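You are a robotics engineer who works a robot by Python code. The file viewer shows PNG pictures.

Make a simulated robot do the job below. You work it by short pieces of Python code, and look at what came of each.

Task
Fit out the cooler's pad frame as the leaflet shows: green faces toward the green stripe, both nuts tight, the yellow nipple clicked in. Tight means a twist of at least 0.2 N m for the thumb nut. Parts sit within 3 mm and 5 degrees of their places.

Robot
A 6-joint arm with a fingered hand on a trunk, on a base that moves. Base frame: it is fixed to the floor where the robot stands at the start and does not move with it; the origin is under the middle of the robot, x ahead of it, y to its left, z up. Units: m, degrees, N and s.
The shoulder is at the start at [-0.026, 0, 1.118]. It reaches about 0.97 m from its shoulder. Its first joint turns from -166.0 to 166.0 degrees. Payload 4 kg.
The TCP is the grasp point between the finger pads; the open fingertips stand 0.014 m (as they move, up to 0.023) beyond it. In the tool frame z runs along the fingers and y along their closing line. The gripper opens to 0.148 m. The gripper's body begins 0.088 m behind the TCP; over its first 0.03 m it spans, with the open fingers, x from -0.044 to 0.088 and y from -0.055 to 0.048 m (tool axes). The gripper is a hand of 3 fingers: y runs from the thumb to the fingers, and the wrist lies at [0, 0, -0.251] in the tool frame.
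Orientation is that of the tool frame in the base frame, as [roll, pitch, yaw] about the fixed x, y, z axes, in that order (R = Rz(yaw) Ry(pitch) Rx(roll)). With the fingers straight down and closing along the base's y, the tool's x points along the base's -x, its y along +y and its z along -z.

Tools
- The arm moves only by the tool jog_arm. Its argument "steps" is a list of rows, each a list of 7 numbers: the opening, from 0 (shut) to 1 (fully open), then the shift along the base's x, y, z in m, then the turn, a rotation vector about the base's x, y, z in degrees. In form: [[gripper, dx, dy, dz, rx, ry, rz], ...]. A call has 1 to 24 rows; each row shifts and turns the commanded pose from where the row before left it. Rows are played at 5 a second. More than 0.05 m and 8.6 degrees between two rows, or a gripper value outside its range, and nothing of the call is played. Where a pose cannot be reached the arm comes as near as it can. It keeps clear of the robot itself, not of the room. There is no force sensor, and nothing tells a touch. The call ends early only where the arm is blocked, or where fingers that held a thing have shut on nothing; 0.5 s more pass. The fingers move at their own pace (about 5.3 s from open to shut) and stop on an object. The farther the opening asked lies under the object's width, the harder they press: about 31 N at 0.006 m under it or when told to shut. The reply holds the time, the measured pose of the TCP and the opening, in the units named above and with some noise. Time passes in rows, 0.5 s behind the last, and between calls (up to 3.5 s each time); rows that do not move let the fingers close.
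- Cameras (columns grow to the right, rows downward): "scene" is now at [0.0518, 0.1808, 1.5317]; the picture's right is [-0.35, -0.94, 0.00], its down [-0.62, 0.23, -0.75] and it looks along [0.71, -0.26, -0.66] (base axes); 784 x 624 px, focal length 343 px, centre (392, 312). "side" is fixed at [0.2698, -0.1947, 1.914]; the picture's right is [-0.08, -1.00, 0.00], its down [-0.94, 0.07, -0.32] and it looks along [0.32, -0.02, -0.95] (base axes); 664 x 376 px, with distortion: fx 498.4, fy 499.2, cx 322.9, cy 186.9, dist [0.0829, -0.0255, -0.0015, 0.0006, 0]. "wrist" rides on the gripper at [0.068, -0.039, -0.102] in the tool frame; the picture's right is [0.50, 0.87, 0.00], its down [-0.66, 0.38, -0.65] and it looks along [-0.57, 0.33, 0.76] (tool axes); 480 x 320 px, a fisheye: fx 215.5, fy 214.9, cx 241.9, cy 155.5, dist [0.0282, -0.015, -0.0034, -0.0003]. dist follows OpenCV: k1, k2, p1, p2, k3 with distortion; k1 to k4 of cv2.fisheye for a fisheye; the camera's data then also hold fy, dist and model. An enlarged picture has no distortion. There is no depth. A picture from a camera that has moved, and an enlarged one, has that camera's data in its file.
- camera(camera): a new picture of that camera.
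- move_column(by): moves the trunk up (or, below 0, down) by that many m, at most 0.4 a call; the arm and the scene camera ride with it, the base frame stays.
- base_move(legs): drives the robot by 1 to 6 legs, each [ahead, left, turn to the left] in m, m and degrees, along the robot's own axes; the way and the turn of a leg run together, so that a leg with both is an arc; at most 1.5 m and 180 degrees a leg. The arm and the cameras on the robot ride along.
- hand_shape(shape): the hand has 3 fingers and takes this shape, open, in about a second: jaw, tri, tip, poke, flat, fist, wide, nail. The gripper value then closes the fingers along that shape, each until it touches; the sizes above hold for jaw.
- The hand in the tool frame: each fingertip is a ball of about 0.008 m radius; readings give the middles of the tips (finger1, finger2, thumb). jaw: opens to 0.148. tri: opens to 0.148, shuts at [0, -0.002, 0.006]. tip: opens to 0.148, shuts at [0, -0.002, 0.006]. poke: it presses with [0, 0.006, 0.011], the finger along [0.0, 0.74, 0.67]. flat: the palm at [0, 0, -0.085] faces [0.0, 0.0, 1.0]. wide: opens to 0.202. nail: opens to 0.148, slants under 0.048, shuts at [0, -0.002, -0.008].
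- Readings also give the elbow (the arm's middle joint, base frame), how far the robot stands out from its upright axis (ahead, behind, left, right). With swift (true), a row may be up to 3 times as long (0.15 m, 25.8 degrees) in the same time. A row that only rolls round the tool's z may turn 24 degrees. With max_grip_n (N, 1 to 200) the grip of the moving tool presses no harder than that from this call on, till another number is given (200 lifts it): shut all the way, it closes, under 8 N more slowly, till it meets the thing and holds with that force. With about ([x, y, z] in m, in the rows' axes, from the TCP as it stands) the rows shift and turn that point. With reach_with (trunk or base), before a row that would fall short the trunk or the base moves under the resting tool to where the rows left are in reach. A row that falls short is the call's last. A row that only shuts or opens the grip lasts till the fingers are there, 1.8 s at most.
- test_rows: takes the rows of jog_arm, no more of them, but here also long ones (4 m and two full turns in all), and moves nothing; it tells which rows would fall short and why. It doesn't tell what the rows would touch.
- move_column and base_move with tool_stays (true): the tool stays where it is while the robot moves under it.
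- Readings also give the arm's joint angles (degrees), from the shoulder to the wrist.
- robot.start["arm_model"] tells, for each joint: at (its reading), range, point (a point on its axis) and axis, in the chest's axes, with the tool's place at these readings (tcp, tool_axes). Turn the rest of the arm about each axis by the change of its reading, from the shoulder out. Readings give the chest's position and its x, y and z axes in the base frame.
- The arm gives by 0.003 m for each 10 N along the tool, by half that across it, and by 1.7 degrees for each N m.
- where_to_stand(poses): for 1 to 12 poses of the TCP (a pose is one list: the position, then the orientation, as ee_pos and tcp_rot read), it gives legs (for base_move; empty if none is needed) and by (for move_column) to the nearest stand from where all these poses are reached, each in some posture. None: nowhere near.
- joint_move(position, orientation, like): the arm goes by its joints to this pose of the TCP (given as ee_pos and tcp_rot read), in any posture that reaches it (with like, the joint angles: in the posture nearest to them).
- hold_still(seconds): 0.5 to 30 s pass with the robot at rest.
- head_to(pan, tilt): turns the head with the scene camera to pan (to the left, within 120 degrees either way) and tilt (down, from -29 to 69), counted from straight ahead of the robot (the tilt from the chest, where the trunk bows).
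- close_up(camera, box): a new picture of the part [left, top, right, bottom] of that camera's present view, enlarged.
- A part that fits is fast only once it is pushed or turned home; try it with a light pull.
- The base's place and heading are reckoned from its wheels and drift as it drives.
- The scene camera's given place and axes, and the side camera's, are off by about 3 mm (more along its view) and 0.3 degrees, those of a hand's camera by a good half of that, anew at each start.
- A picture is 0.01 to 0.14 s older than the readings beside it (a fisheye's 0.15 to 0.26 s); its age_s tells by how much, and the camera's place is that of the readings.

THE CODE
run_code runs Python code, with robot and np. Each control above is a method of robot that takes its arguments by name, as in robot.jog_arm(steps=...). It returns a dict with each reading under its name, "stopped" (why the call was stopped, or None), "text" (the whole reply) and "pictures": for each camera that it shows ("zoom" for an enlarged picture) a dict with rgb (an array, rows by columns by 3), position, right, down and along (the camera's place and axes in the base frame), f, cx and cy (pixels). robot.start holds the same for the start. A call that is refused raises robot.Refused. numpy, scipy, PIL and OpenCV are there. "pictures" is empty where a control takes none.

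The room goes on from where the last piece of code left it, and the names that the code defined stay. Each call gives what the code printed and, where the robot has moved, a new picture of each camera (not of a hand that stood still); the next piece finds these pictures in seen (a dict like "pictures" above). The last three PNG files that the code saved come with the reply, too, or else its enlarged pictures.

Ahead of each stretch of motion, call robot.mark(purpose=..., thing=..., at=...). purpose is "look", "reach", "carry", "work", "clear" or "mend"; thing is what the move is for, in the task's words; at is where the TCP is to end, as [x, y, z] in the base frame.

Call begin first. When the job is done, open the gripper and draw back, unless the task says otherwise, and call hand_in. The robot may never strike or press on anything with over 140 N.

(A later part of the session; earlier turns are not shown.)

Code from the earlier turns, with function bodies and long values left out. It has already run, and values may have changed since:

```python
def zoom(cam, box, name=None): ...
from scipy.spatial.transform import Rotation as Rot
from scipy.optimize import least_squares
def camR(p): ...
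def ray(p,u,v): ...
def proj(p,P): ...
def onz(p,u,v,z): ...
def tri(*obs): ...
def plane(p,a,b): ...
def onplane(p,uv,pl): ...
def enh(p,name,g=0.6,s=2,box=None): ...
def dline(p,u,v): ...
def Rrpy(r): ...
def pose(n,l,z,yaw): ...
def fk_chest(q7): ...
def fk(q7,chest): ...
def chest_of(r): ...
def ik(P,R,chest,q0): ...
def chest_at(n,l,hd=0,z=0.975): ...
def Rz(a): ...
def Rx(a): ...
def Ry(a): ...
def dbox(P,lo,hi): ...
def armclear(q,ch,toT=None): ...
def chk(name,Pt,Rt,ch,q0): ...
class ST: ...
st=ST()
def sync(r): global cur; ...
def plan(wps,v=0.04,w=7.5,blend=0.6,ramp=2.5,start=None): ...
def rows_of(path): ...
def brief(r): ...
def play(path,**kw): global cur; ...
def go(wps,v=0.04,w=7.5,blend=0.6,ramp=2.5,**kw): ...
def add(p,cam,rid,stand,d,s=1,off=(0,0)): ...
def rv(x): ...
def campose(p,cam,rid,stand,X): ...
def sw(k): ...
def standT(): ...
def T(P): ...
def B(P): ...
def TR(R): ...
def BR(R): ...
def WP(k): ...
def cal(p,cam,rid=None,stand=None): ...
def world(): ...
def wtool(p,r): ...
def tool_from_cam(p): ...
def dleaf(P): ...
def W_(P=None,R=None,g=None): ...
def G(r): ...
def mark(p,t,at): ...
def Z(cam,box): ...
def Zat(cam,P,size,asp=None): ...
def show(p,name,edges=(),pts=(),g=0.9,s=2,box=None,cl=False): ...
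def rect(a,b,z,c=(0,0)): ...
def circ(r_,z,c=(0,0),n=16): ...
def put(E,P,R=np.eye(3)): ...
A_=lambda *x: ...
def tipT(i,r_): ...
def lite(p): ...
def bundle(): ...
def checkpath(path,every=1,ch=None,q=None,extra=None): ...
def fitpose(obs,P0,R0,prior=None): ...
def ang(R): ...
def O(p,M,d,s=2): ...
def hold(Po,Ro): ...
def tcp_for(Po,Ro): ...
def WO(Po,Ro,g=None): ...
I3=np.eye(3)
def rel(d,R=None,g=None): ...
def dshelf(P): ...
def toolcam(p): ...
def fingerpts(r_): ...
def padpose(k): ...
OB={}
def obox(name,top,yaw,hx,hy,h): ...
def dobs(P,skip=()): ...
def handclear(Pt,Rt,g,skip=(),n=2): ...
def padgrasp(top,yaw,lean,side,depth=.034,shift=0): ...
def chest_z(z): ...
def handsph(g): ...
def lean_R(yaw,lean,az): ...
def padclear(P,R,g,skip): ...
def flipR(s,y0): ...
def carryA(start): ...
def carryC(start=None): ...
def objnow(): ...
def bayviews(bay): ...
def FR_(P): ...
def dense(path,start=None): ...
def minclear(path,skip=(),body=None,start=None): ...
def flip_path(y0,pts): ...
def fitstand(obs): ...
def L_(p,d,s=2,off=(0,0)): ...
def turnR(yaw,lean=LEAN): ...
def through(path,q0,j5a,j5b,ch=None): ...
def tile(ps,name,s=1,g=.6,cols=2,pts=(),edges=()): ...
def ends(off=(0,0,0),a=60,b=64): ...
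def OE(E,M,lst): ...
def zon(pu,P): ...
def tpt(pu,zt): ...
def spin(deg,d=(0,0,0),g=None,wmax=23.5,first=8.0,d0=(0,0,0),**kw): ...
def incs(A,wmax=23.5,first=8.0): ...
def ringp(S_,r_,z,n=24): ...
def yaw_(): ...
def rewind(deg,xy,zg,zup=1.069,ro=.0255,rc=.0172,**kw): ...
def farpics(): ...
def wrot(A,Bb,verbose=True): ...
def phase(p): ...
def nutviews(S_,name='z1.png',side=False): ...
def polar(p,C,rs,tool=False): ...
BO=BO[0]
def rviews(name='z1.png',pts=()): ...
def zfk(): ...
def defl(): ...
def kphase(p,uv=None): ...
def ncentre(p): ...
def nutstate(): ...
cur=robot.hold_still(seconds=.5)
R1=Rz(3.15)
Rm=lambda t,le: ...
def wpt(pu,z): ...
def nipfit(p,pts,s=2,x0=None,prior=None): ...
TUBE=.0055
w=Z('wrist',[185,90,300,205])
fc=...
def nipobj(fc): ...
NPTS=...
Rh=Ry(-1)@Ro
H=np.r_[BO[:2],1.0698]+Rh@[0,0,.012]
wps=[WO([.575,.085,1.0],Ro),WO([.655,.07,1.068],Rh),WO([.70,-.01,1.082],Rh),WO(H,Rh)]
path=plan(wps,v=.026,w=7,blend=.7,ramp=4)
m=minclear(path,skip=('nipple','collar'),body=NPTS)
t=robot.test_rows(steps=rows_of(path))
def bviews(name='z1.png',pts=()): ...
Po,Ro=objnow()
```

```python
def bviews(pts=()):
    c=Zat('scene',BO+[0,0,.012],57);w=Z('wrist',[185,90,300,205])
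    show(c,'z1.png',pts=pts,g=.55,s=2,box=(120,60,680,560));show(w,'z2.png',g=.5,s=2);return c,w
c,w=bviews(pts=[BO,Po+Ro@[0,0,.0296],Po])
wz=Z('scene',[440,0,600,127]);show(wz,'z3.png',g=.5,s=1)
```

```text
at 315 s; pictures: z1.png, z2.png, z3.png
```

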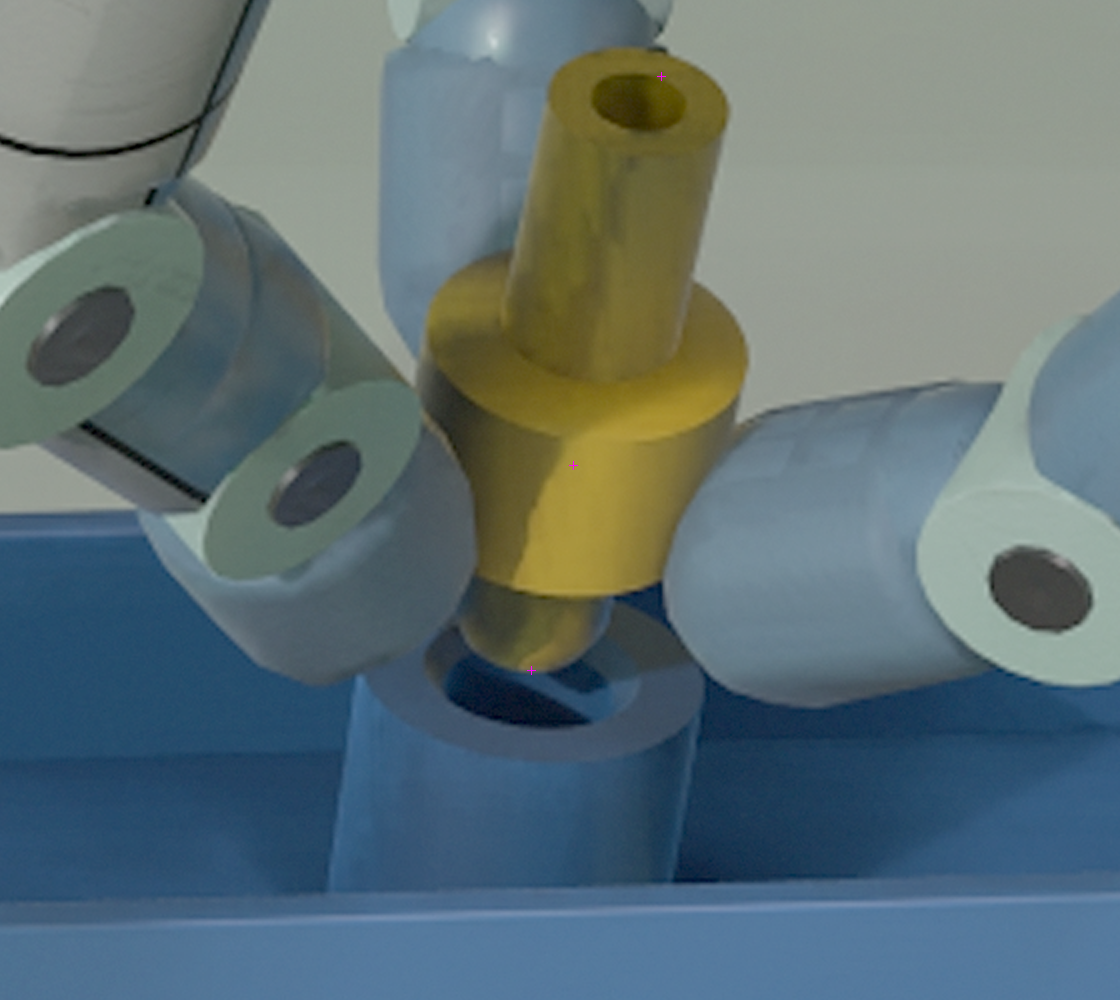

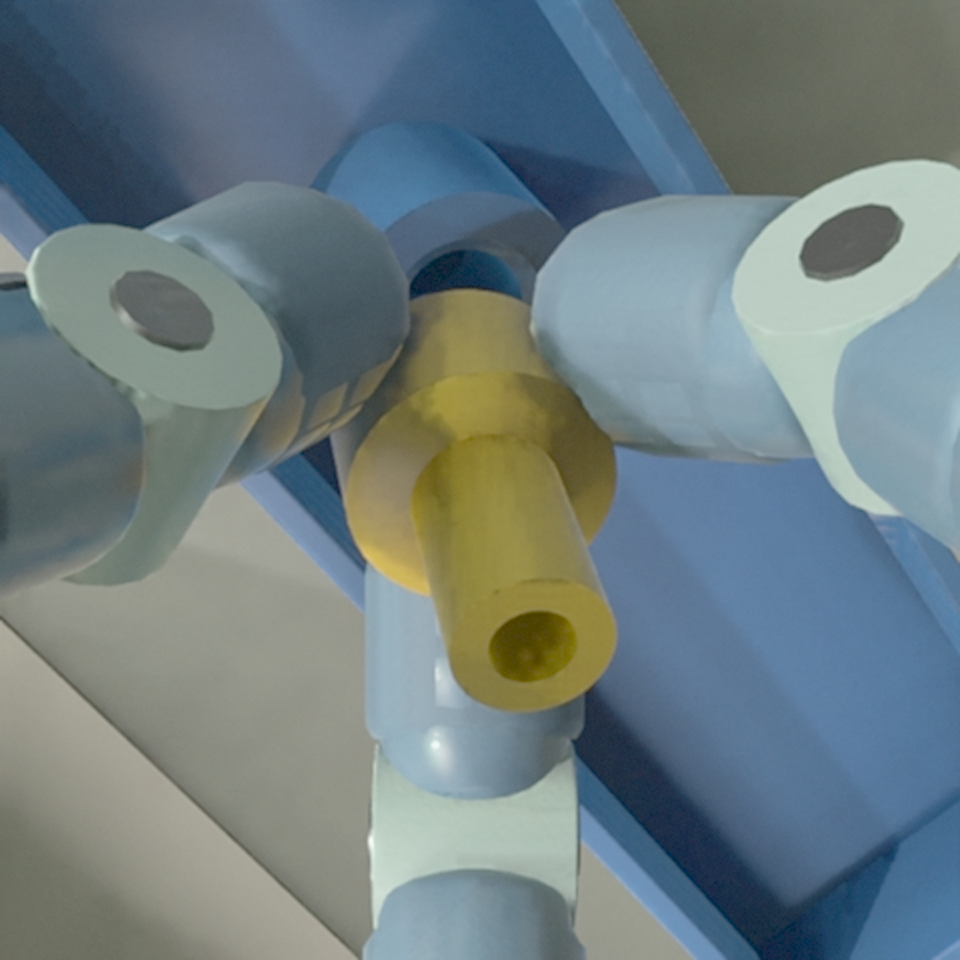

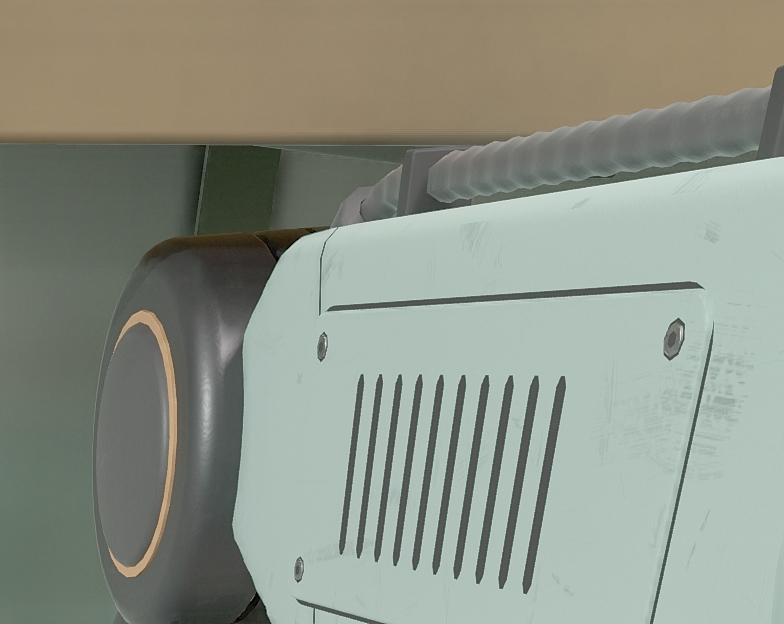

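```python
def joint(c,w,sN,sB,wN,wB,wE=()):
    Rt=TR(st.R);tc=toolcam(w);P0,R0=objnow()
    def rim(o,d,C,a,r_): X_=o+d*((C-o)@a)/(d@a);return (np.linalg.norm(X_-C)-r_)*1000
    def f(x):
        C=P0+x[:3];a=R0[:,2]+[x[3],x[4],0];a=a/np.linalg.norm(a);res=[];up=np.array([0,0,1.])
        sr=lambda u,v:(lambda o,d:(o+[0,x[8],x[9]],d))(*ray(c,(u+.5)/2+120,(v+.5)/2+60))
        wr=lambda u,v:(lambda o,d:(T(st.P)+x[5:8]+Rt@o,Rt@d))(*ray(tc,(u+.5)/2,(v+.5)/2))
        for fn,N_,B_ in((sr,sN,sB),(wr,wN,wB)):
            for (r_,h),uvs in N_.items(): res+=[rim(*fn(*uv),C+a*h,a,r_) for uv in uvs]
            for k,uvs in B_.items(): res+=[rim(*fn(*uv),BO,up,(.0108+x[10],.0066+x[11])[k]) for uv in uvs]
        for side,uv in wE:
            o,d=wr(*uv);X_=o+d*(1.0636-o[2])/d[2];res.append(((X_-BO)@R1[:,0]-side*.0246)*500)
        return np.r_[res,x[5:8]*50]
    r=least_squares(f,np.zeros(12),x_scale=[.001]*3+[.05]*2+[.001]*7);x=r.x;print('res',np.round(r.fun,2));print('x mm',(x*1000).round(1))
    a=R0[:,2]+[x[3],x[4],0];return P0+x[:3],a/np.linalg.norm(a),x
sN={(TUBE,.0296):[(548,92),(625,47),(730,112),(655,155),(575,133),(700,68)],(.010,.012):[(425,335),(748,362),(610,440),(480,407),(715,415),(470,265),(715,297)],(.010,0):[(476,575),(575,596),(660,580)]}
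sB={0:[(360,668),(706,688),(545,761),(420,730),(660,738)],1:[(425,668),(640,685),(535,727)]}
wN={(TUBE,.0296):[(617,633),(545,579),(449,655),(522,711),(592,686),(476,604)],(.010,.012):[(617,472),(492,373),(347,498),(428,595),(390,410),(585,406),(366,551)],(.010,0):[(462,289),(412,299),(525,302)]}
wB={0:[(484,192),(430,202),(386,232),(530,202),(565,231)],1:[(480,229),(430,250),(410,276),(520,245),(537,272)]}
Cn,an,x=joint(c,w,sN,sB,wN,wB,[(1,(607,0)),(1,(730,192)),(-1,(243,483)),(-1,(363,610))])
print(Cn,Cn-objnow()[0],an,np.degrees(np.arccos(an[2])))
for L in(.010,.011,.012): print(L,((Cn-an*L)-BO)*1000,(proj(c,Cn-an*L-[0,x[8],x[9]])[0]-[120,60])*2)
```

```text
res [-0.04  0.29  0.04 -0.37 -0.17  0.3  -0.13  0.18 -0.02  0.22  0.15 -0.5   0.11 -0.    0.09  0.19  0.57  0.15  0.11  0.34 -0.22  0.27 -0.12  0.01
 -0.19 -0.12  0.32  0.14  0.13  0.22 -0.03  0.04  0.06 -0.15  0.34 -0.21 -0.27  0.27  0.29  0.26 -0.28 -0.28 -0.27 -0.1  -0.02  0.39 -0.23 -0.61
  0.27  0.02 -0.08  0.06 -0.38 -0.45 -0.18  0.18  0.  ]
x mm [-3.8  2.5  0.2  3.8 -9.5 -3.7  3.7  0.1  0.3  0.  -0.1  0.2]
[ 0.7351 -0.086   1.0819] [-0.0038  0.0025  0.0002] [-0.1297 -0.0368  0.9909] 7.750047662351022
0.01 [-4.1426  2.5727  6.3504] [518.292  620.0202]
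0.011 [-4.0128  2.6095  5.3595] [515.4039 632.3779]
0.012 [-3.8831  2.6462  4.3686] [512.5232 644.7046]
at 315 s; pictures: none, as the robot has not moved
```

```python
def Rax(a): ax=np.cross([0,0,1.],a);n_=np.linalg.norm(ax);return I3 if n_<1e-9 else Rot.from_rotvec(ax/n_*np.arccos(a[2])).as_matrix()
Cest=objnow()[0]+[-.0018,.0018,-.0007];hold(Cest-an*.012,Rax(an))
def tilt(fr): a=an*fr+np.array([0,0,1.])*(1-fr);return Rax(a/np.linalg.norm(a))
path=plan([WO(BO+[0,0,.001],tilt(.7))],v=.0012,w=.8,ramp=1.2);checkpath(path)
play(path)
Po,Ro=objnow();c,w=bviews(pts=[BO,Po+Ro@[0,0,.0416],Po]);print(zfk()-T(st.P),cur['fingertips'])
```

```text
0 [ 0.739 -0.088  1.091] [12.  3. 82. -1. 65. 69.] ok [0.002, 0.007, 0.169] hand 0.08 
1 [ 0.739 -0.088  1.09 ] [12.  3. 81. -1. 66. 69.] ok [0.002, 0.004, 0.169] hand 0.08 
2 [ 0.74  -0.089  1.089] [12.  4. 80. -1. 67. 69.] ok [0.002, 0.001, 0.169] hand 0.08 
3 [ 0.741 -0.089  1.089] [12.  4. 80. -1. 68. 69.] ok [0.001, -0.002, 0.17] hand 0.08 
4 [ 0.741 -0.089  1.088] [12.  4. 79. -1. 68. 69.] ok [0.001, -0.003, 0.17] hand 0.08 
t 315.9 stopped None T [ 0.7409 -0.0875  1.0878] err mm [-0.2  2.  -0.6] rot err [0.2  0.28 0.21] w 0.0181 q [11.7, 4.4, 0.0, 79.2, -0.6, 68.5, 68.8] chest [0.0889, -0.2301, 0.9796]
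[-0.0014  0.0012 -0.0003] [[0.0114, 0.0076, 0.0045], [-0.0152, 0.0091, 0.0048], [-0.0002, -0.0155, 0.0059]]
at 316 s; pictures: scene, wrist, side, z1.png, z2.png
```

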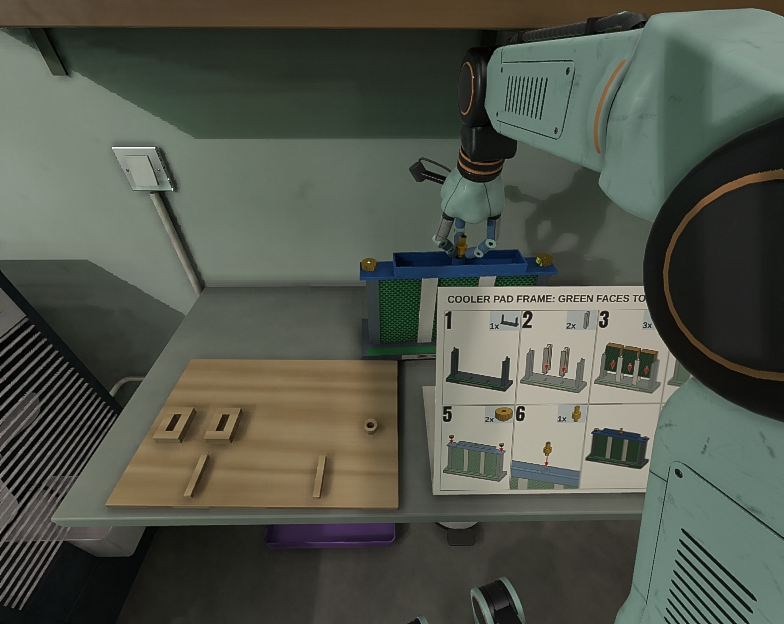

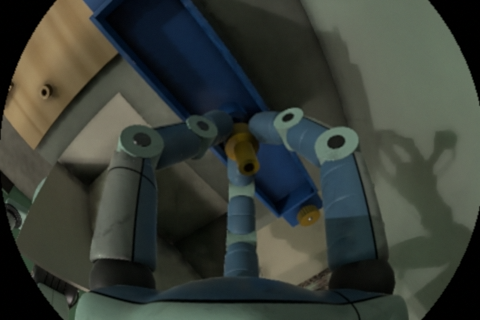

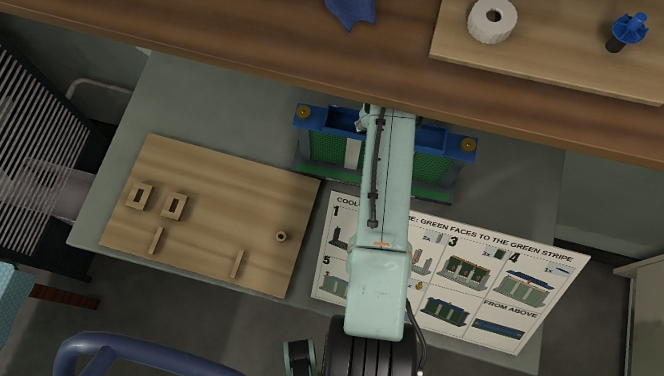

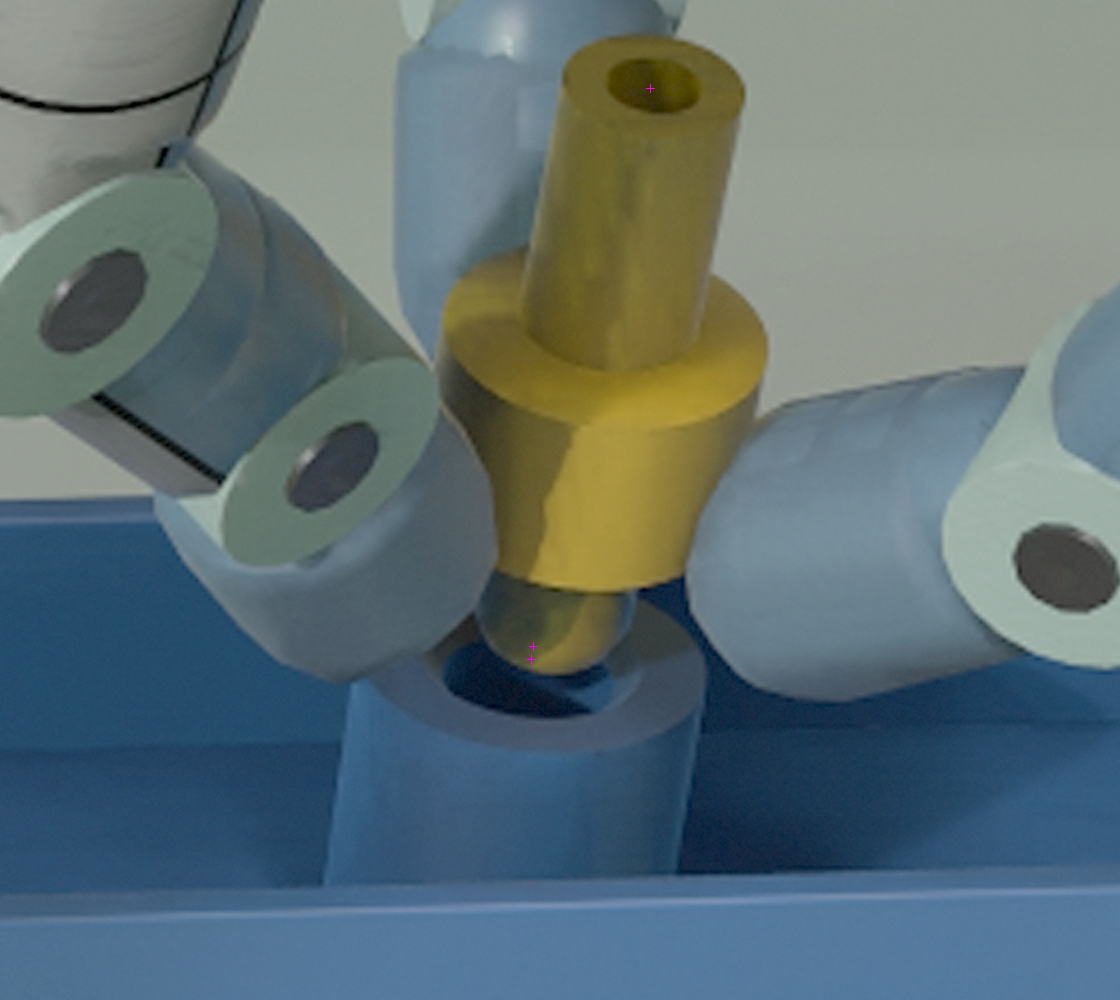

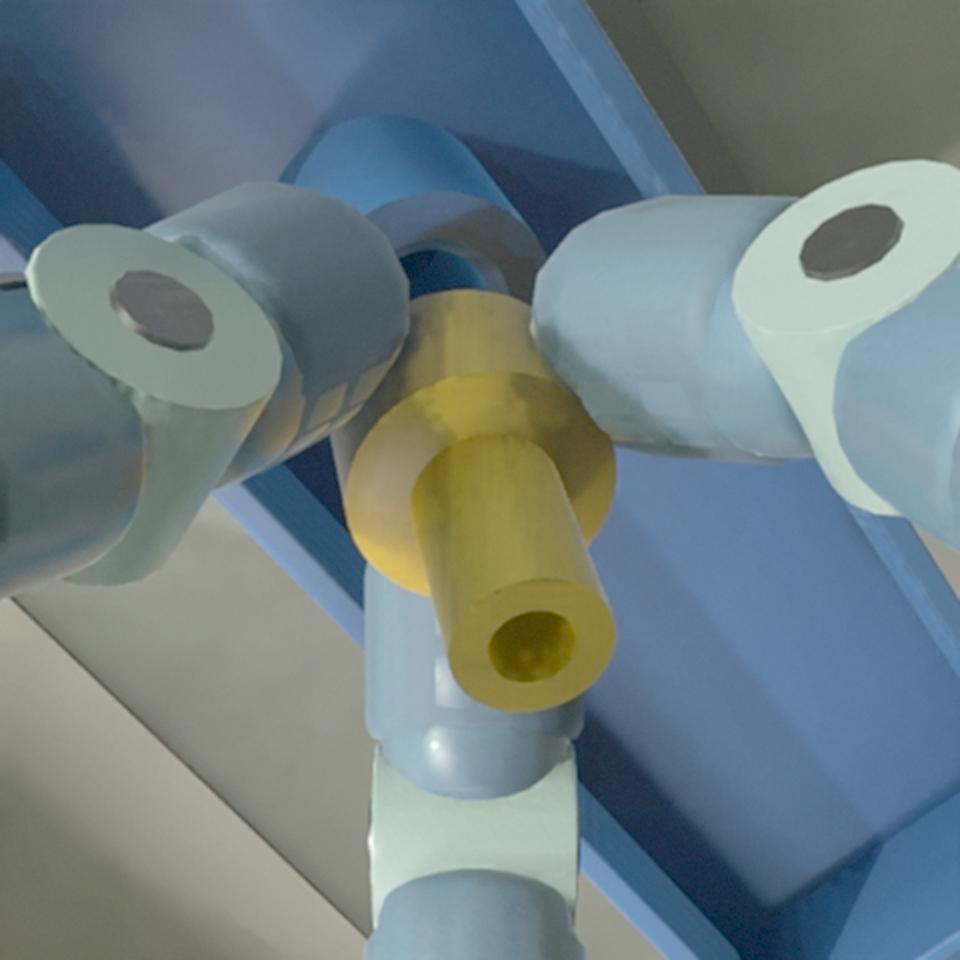

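```python
sN={(TUBE,.0416):[(562,78),(640,36),(746,96),(668,137),(590,116),(716,55)],(.010,.024):[(442,328),(768,352),(630,429),(497,398),(735,404),(488,262),(735,291)],(.010,.012):[(497,571),(597,592),(685,573)]}
sB={0:[(706,678),(545,752),(420,721),(660,728)],1:[(426,660),(640,675),(535,717)]}
wN={(TUBE,.0416):wN[(TUBE,.0296)],(.010,.024):wN[(.010,.012)],(.010,.012):wN[(.010,0)]}
wB={0:[(445,192),(400,199),(366,216),(500,208),(543,258)],1:[(440,229),(395,246),(480,247),(507,290)]}
Cn,an2,x=joint(c,w,sN,sB,wN,wB,[(1,(583,0)),(1,(705,192)),(-1,(213,495)),(-1,(363,652))])
print((Cn-BO)*1000,an2,np.degrees(np.arccos(an2[2])))
def cable(P,R,ch=None):
    ch=ch or chest_of(cur);q,e=ik(P,R,ch,cur['joint angles']);_,_,pts,axs=fk(q,ch);u=np.cross(axs[4],axs[5])
    C_=T(np.array([pts[5]-axs[4]*s_+u*h+axs[5]*.015 for s_,h in[(.05,.034),(.06,.038),(.074,.0415),(.084,.0415),(.1,.04),(.12,.04),(.14,.04),(.17,.0415)]]));return round(float(dbox(C_,[.61,-.7,1.3757],[.96,.69,1.402]).min())*1000,1)
for fr,dz in[(1,0),(.7,-.003),(.4,-.006),(.2,-.008),(0,-.009),(0,-.011),(0,-.013)]:
    a=an2*fr+np.array([0,0,1.])*(1-fr);hold(Cn,Rax(an2));P,R,_=WO(np.r_[BO[:2],Cn[2]+dz],Rax(a/np.linalg.norm(a)));print(fr,dz,cable(P,R))
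wz=Z('scene',[490,0,570,64]);show(wz,'z3.png',g=.5,s=1)
```

```text
res [ 0.1   0.21 -0.07 -0.4  -0.16  0.21  0.09 -0.06  0.04  0.44 -0.01 -0.31 -0.02  0.15  0.25 -0.01  0.29  0.15  0.15 -0.12 -0.26 -0.09 -0.19 -0.18
 -0.24  0.17  0.07  0.13  0.06  0.01 -0.2  -0.19 -0.24  0.04 -0.29 -0.46  0.02 -0.02  0.13 -0.02 -0.08 -0.16 -0.07 -0.13  0.57  0.03  0.07 -0.13
  0.02  0.06 -0.09 -0.26 -0.13  0.09 -0.07]
x mm [-1.  -0.3  0.4  3.3  3.4 -2.6  1.9 -1.4  0.   0.1 -0.1  0.4]
[-0.9944 -0.2699  1.4226] [-0.0877 -0.0224  0.9959] 5.1933026428824505
1 0 4.9
0.7 -0.003 5.8
0.4 -0.006 3.6
0.2 -0.008 5.0
0 -0.009 4.9
0 -0.011 6.4
0 -0.013 7.9
at 316 s; pictures: z3.png
```

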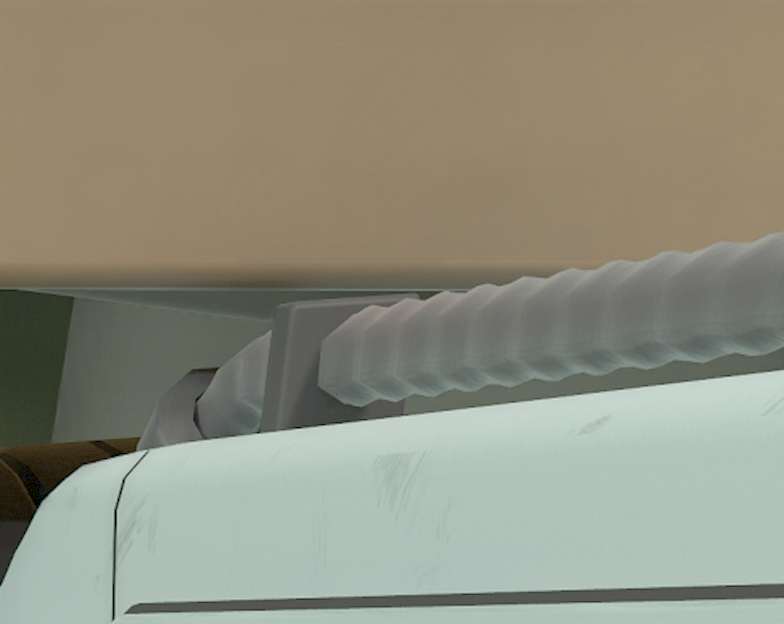

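```python
an=an2;hold(Cn+[.0003,0,0],Rax(an))
mark('work','yellow nipple',[BO[0],BO[1],1.074])
path=plan([WO(BO+[0,0,-.002],tilt(.75)),WO(BO+[0,0,-.0078],I3)],v=.0016,w=1.2,ramp=1.2,blend=.4);print([cable(P,R) for P,R,g in path])
play(path)
Po,Ro=objnow();c,w=bviews(pts=[BO,Po+Ro@[0,0,.0416],Po]);print(zfk()-T(st.P),cur['fingertips'])
```

```text
[5.2, 6.0, 6.8, 4.4, 3.6, 4.4, 4.9, 5.0]
t 317.9 stopped None T [ 0.7422 -0.0885  1.0793] err mm [-1.4  0.3  0.3] rot err [0.52 0.27 0.23] w 0.0182 q [11.5, 8.5, 0.0, 73.9, -0.9, 74.8, 68.8] chest [0.089, -0.2301, 0.9796]
[-0.0012  0.0011  0.0002] [[0.0117, 0.0063, 0.0044], [-0.014, 0.0094, 0.0047], [-0.0002, -0.0155, 0.0059]]
at 318 s; pictures: scene, wrist, side, z1.png, z2.png
```

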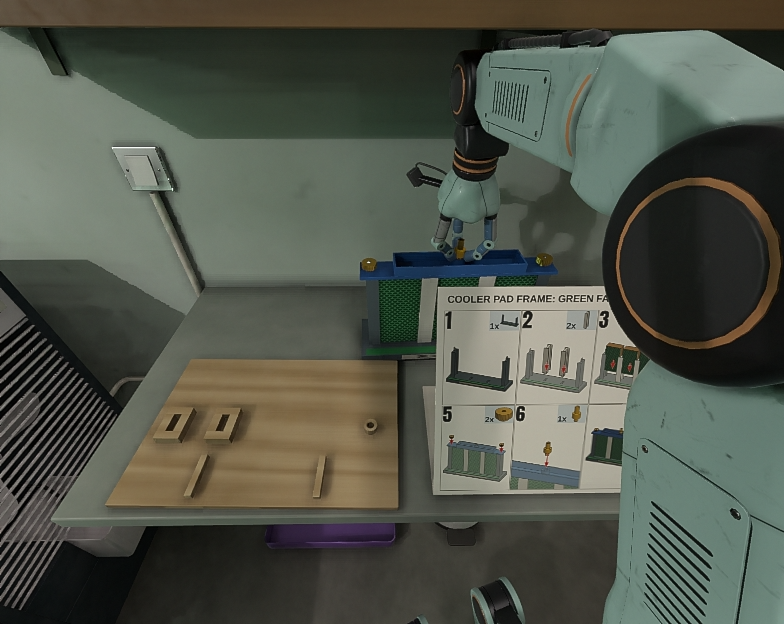

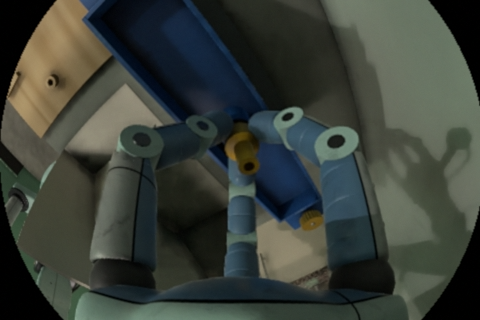

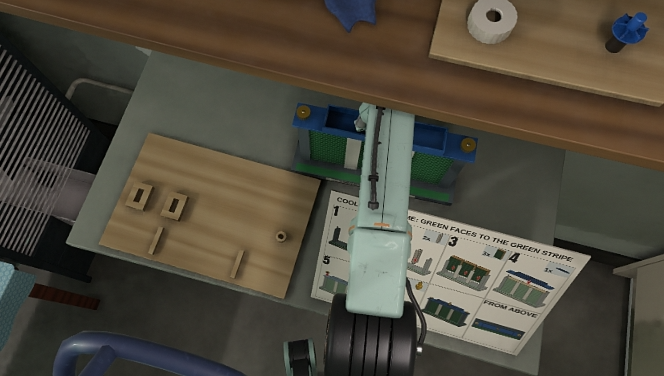

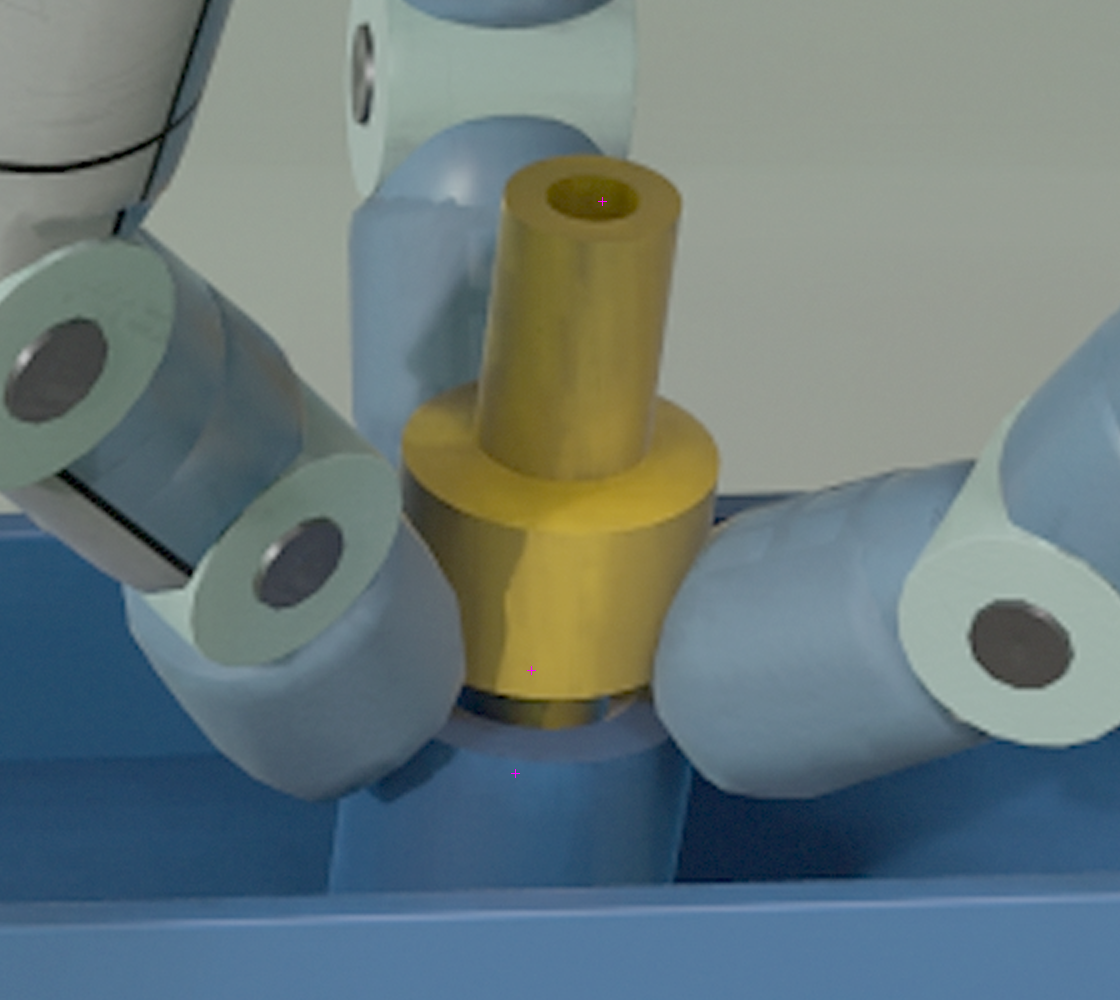

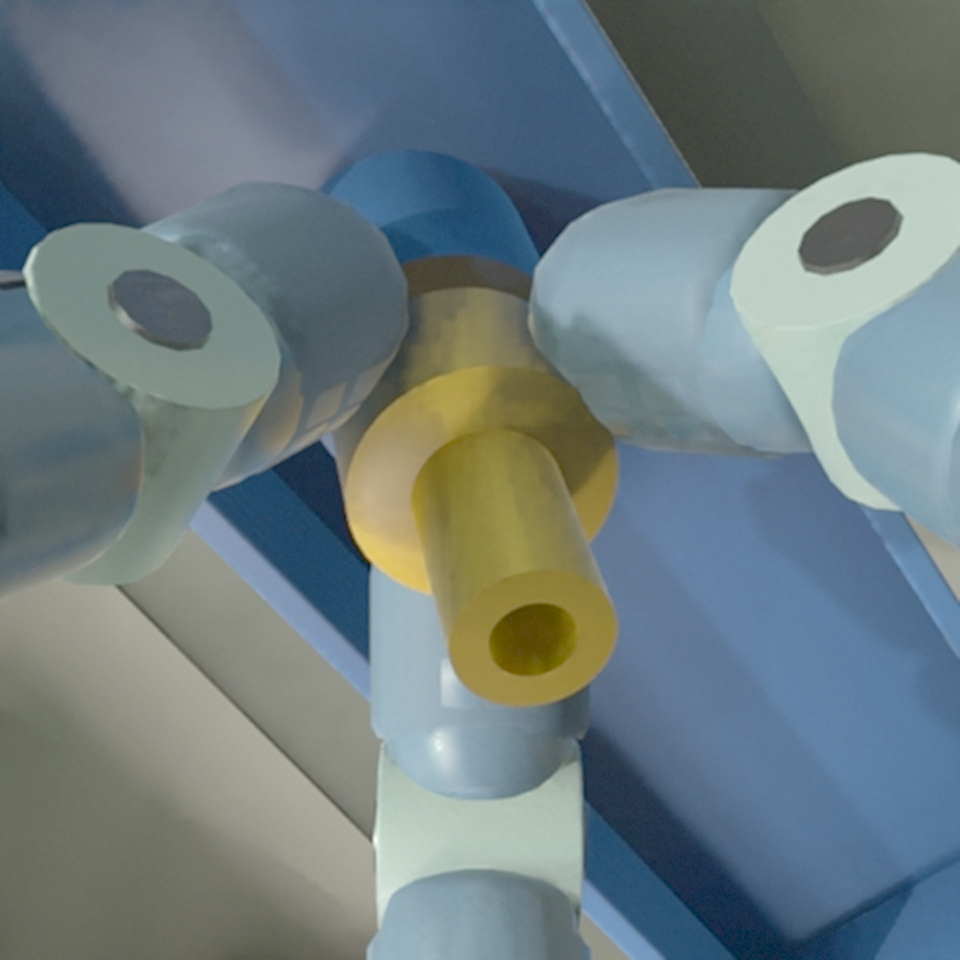

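```python
print(T(st.P), st.g, zfk(), objnow())
print(list(OB.keys()))
```

```text
[ 0.7436 -0.0887  1.079 ] 0.08648648648648646 [ 0.7424 -0.0877  1.0792] (array([ 0.7405, -0.0882,  1.0578]), array([[ 1.,  0.,  0.],
       [ 0.,  1., -0.],
       [-0.,  0.,  1.]]))
['studL', 'studR', 'table', 'wall', 'tray', 'nipple', 'trP', 'boss', 'bar1', 'hold1', 'hold2', 'frame', 'nutL', 'nutR', 'collar', 'wN', 'wF', 'wL', 'wR']
at 318 s; pictures: none, as the robot has not moved
```

```python
c0,w0=bviews()
z0=zfk();print(z0)
mark('work','yellow nipple',T(st.P)+[0,0,-.0045])
r=go([rel([0.0005,0,-0.0095])],v=0.0025,ramp=1.5,max_grip_n=20)
print(T(st.P),zfk(),(zfk()-T(st.P)-(z0-A_(0.7436,-0.0887,1.079)))*1000)
c1,w1=bviews()
m=tile([c0,c1],'z1.png') if False else None
```

```text
[ 0.7424 -0.0877  1.0792]
t 319.6 stopped None T [ 0.7415 -0.088   1.0753] err mm [-2.6  0.7  5.8] rot err [ 0.37 -0.05  0.19] w 0.0188 q [11.5, 8.3, 0.0, 75.0, -0.9, 73.7, 68.9] chest [0.0888, -0.2293, 0.9792]
[ 0.7441 -0.0887  1.0695] [ 0.7418 -0.0872  1.0746] [-1.1502  0.5378  4.9063]
at 320 s; pictures: scene, wrist, side, z1.png, z2.png
```

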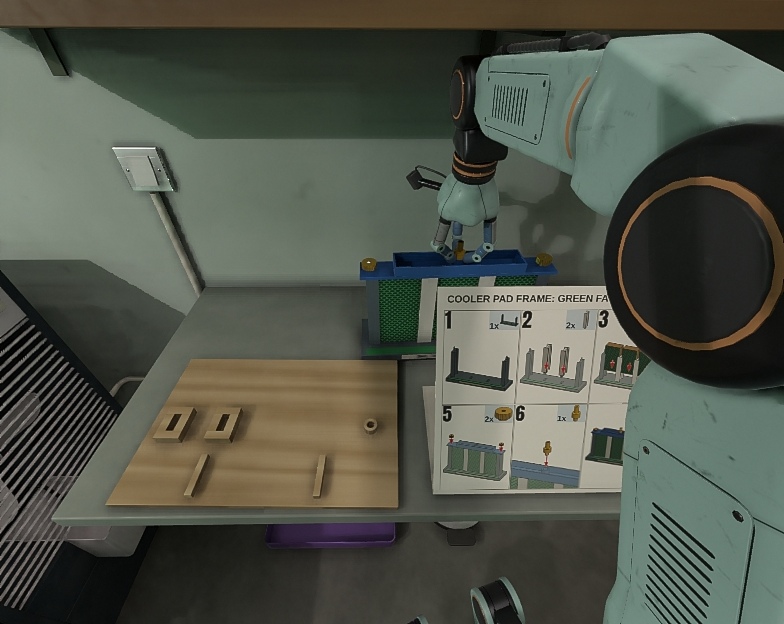

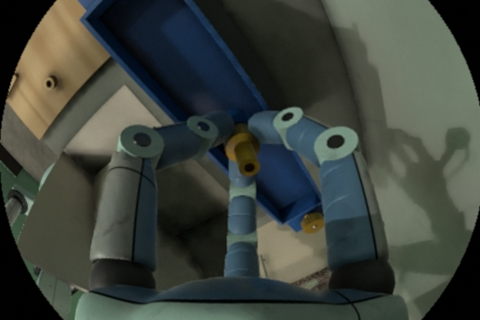

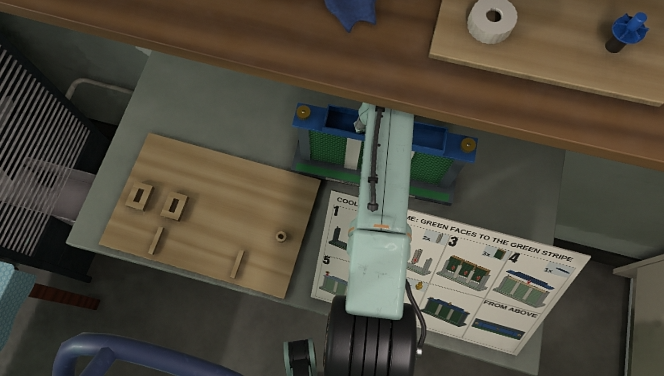

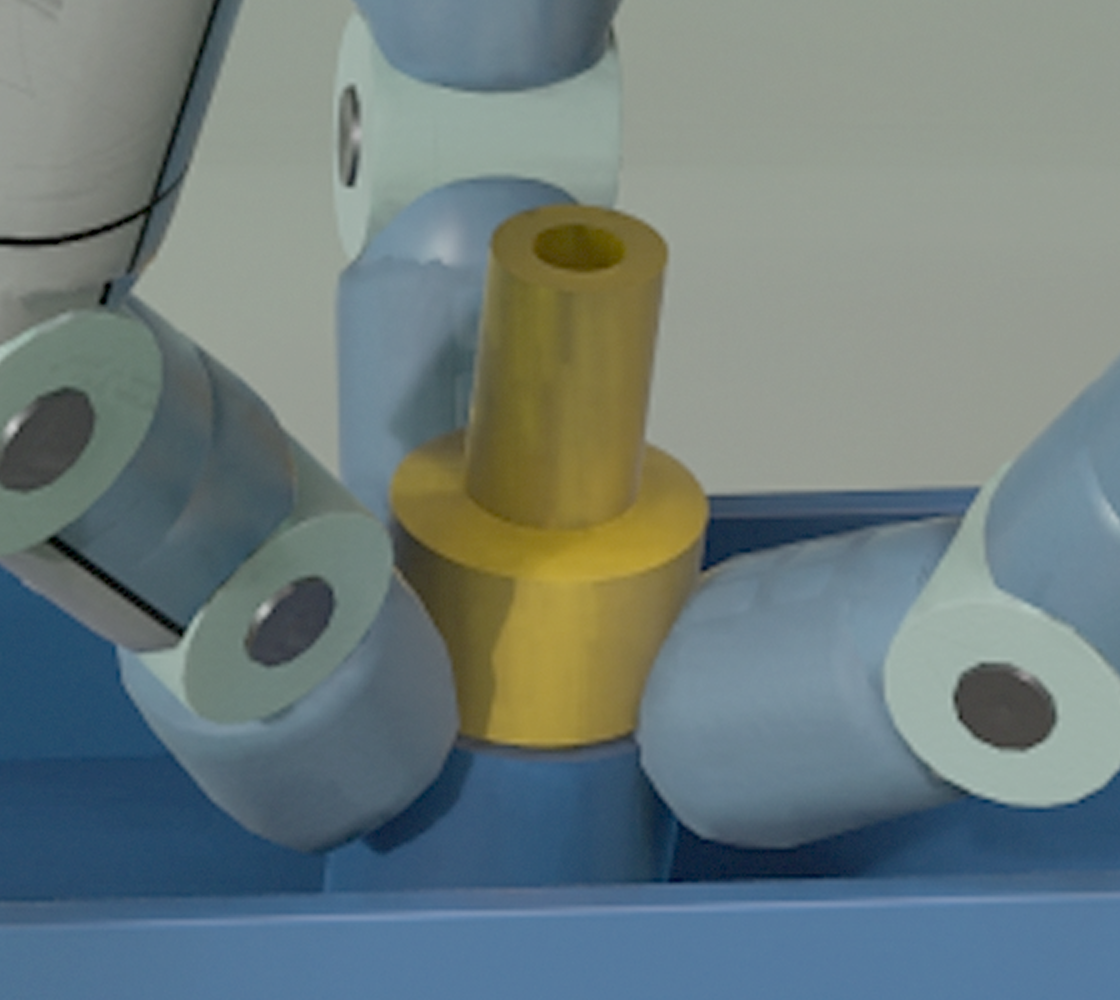

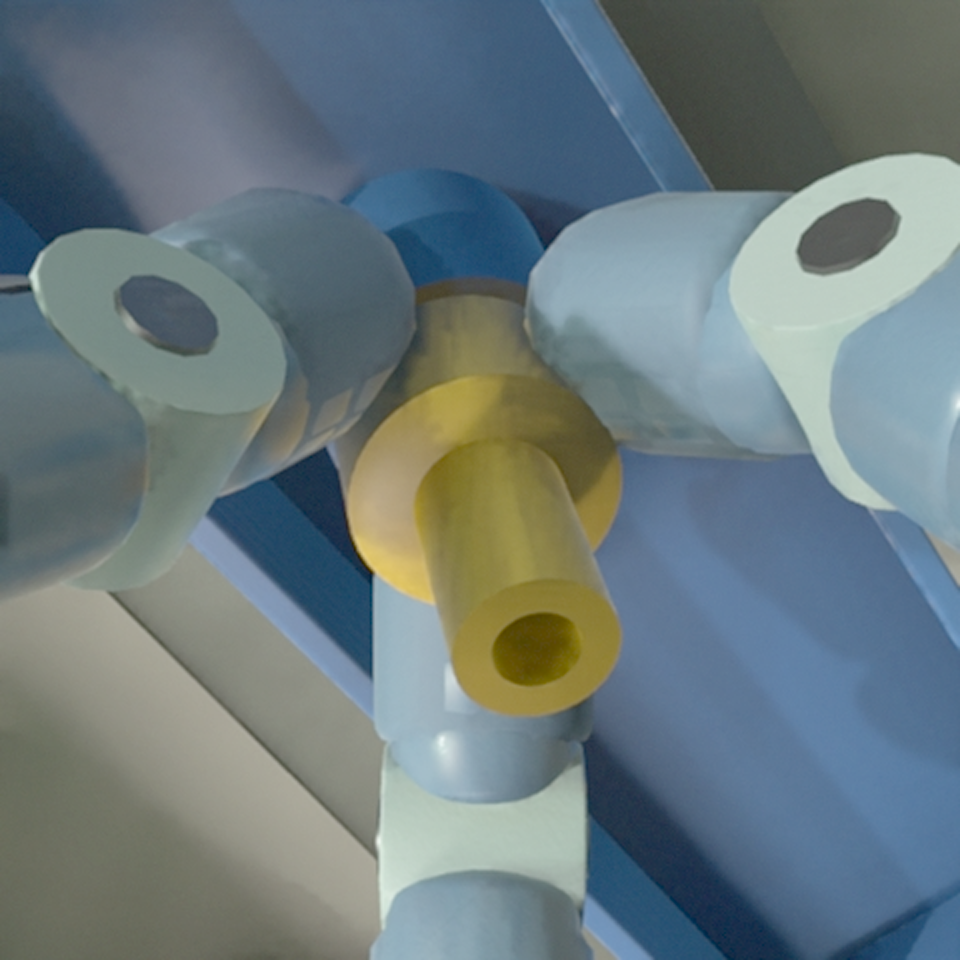

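```python
from PIL import Image
def gm(p,g=.55): return (255*(p['rgb']/255.)**g).astype(np.uint8)
print(c0['rgb'].shape)
a=np.hstack([gm(c0)[140:540,280:500],gm(c1)[140:540,280:500]])
Image.fromarray(a).resize((a.shape[1]*3,a.shape[0]*3),Image.LANCZOS).save('z1.png')
a=np.hstack([gm(w0,.5),gm(w1,.5)])
Image.fromarray(a).resize((a.shape[1]*2,a.shape[0]*2),Image.LANCZOS).save('z2.png')
for z in (1.0636,1.0656,1.0776,1.095):
    print(z,proj(c1,A_(BO[0],BO[1],z)),proj(c1,A_(BO[0]-.01,BO[1]+.002,z)))
```

```text
(624, 784, 3)
1.0636 [[382.0202 407.9481]] [[377.9033 449.6227]]
1.0656 [[384.0307 394.6353]] [[379.9304 436.2316]]
1.0776 [[396.2796 313.5275]] [[392.283  354.6302]]
1.095 [[414.6265 192.0402]] [[410.7931 232.3521]]
at 320 s; pictures: z1.png, z2.png
```

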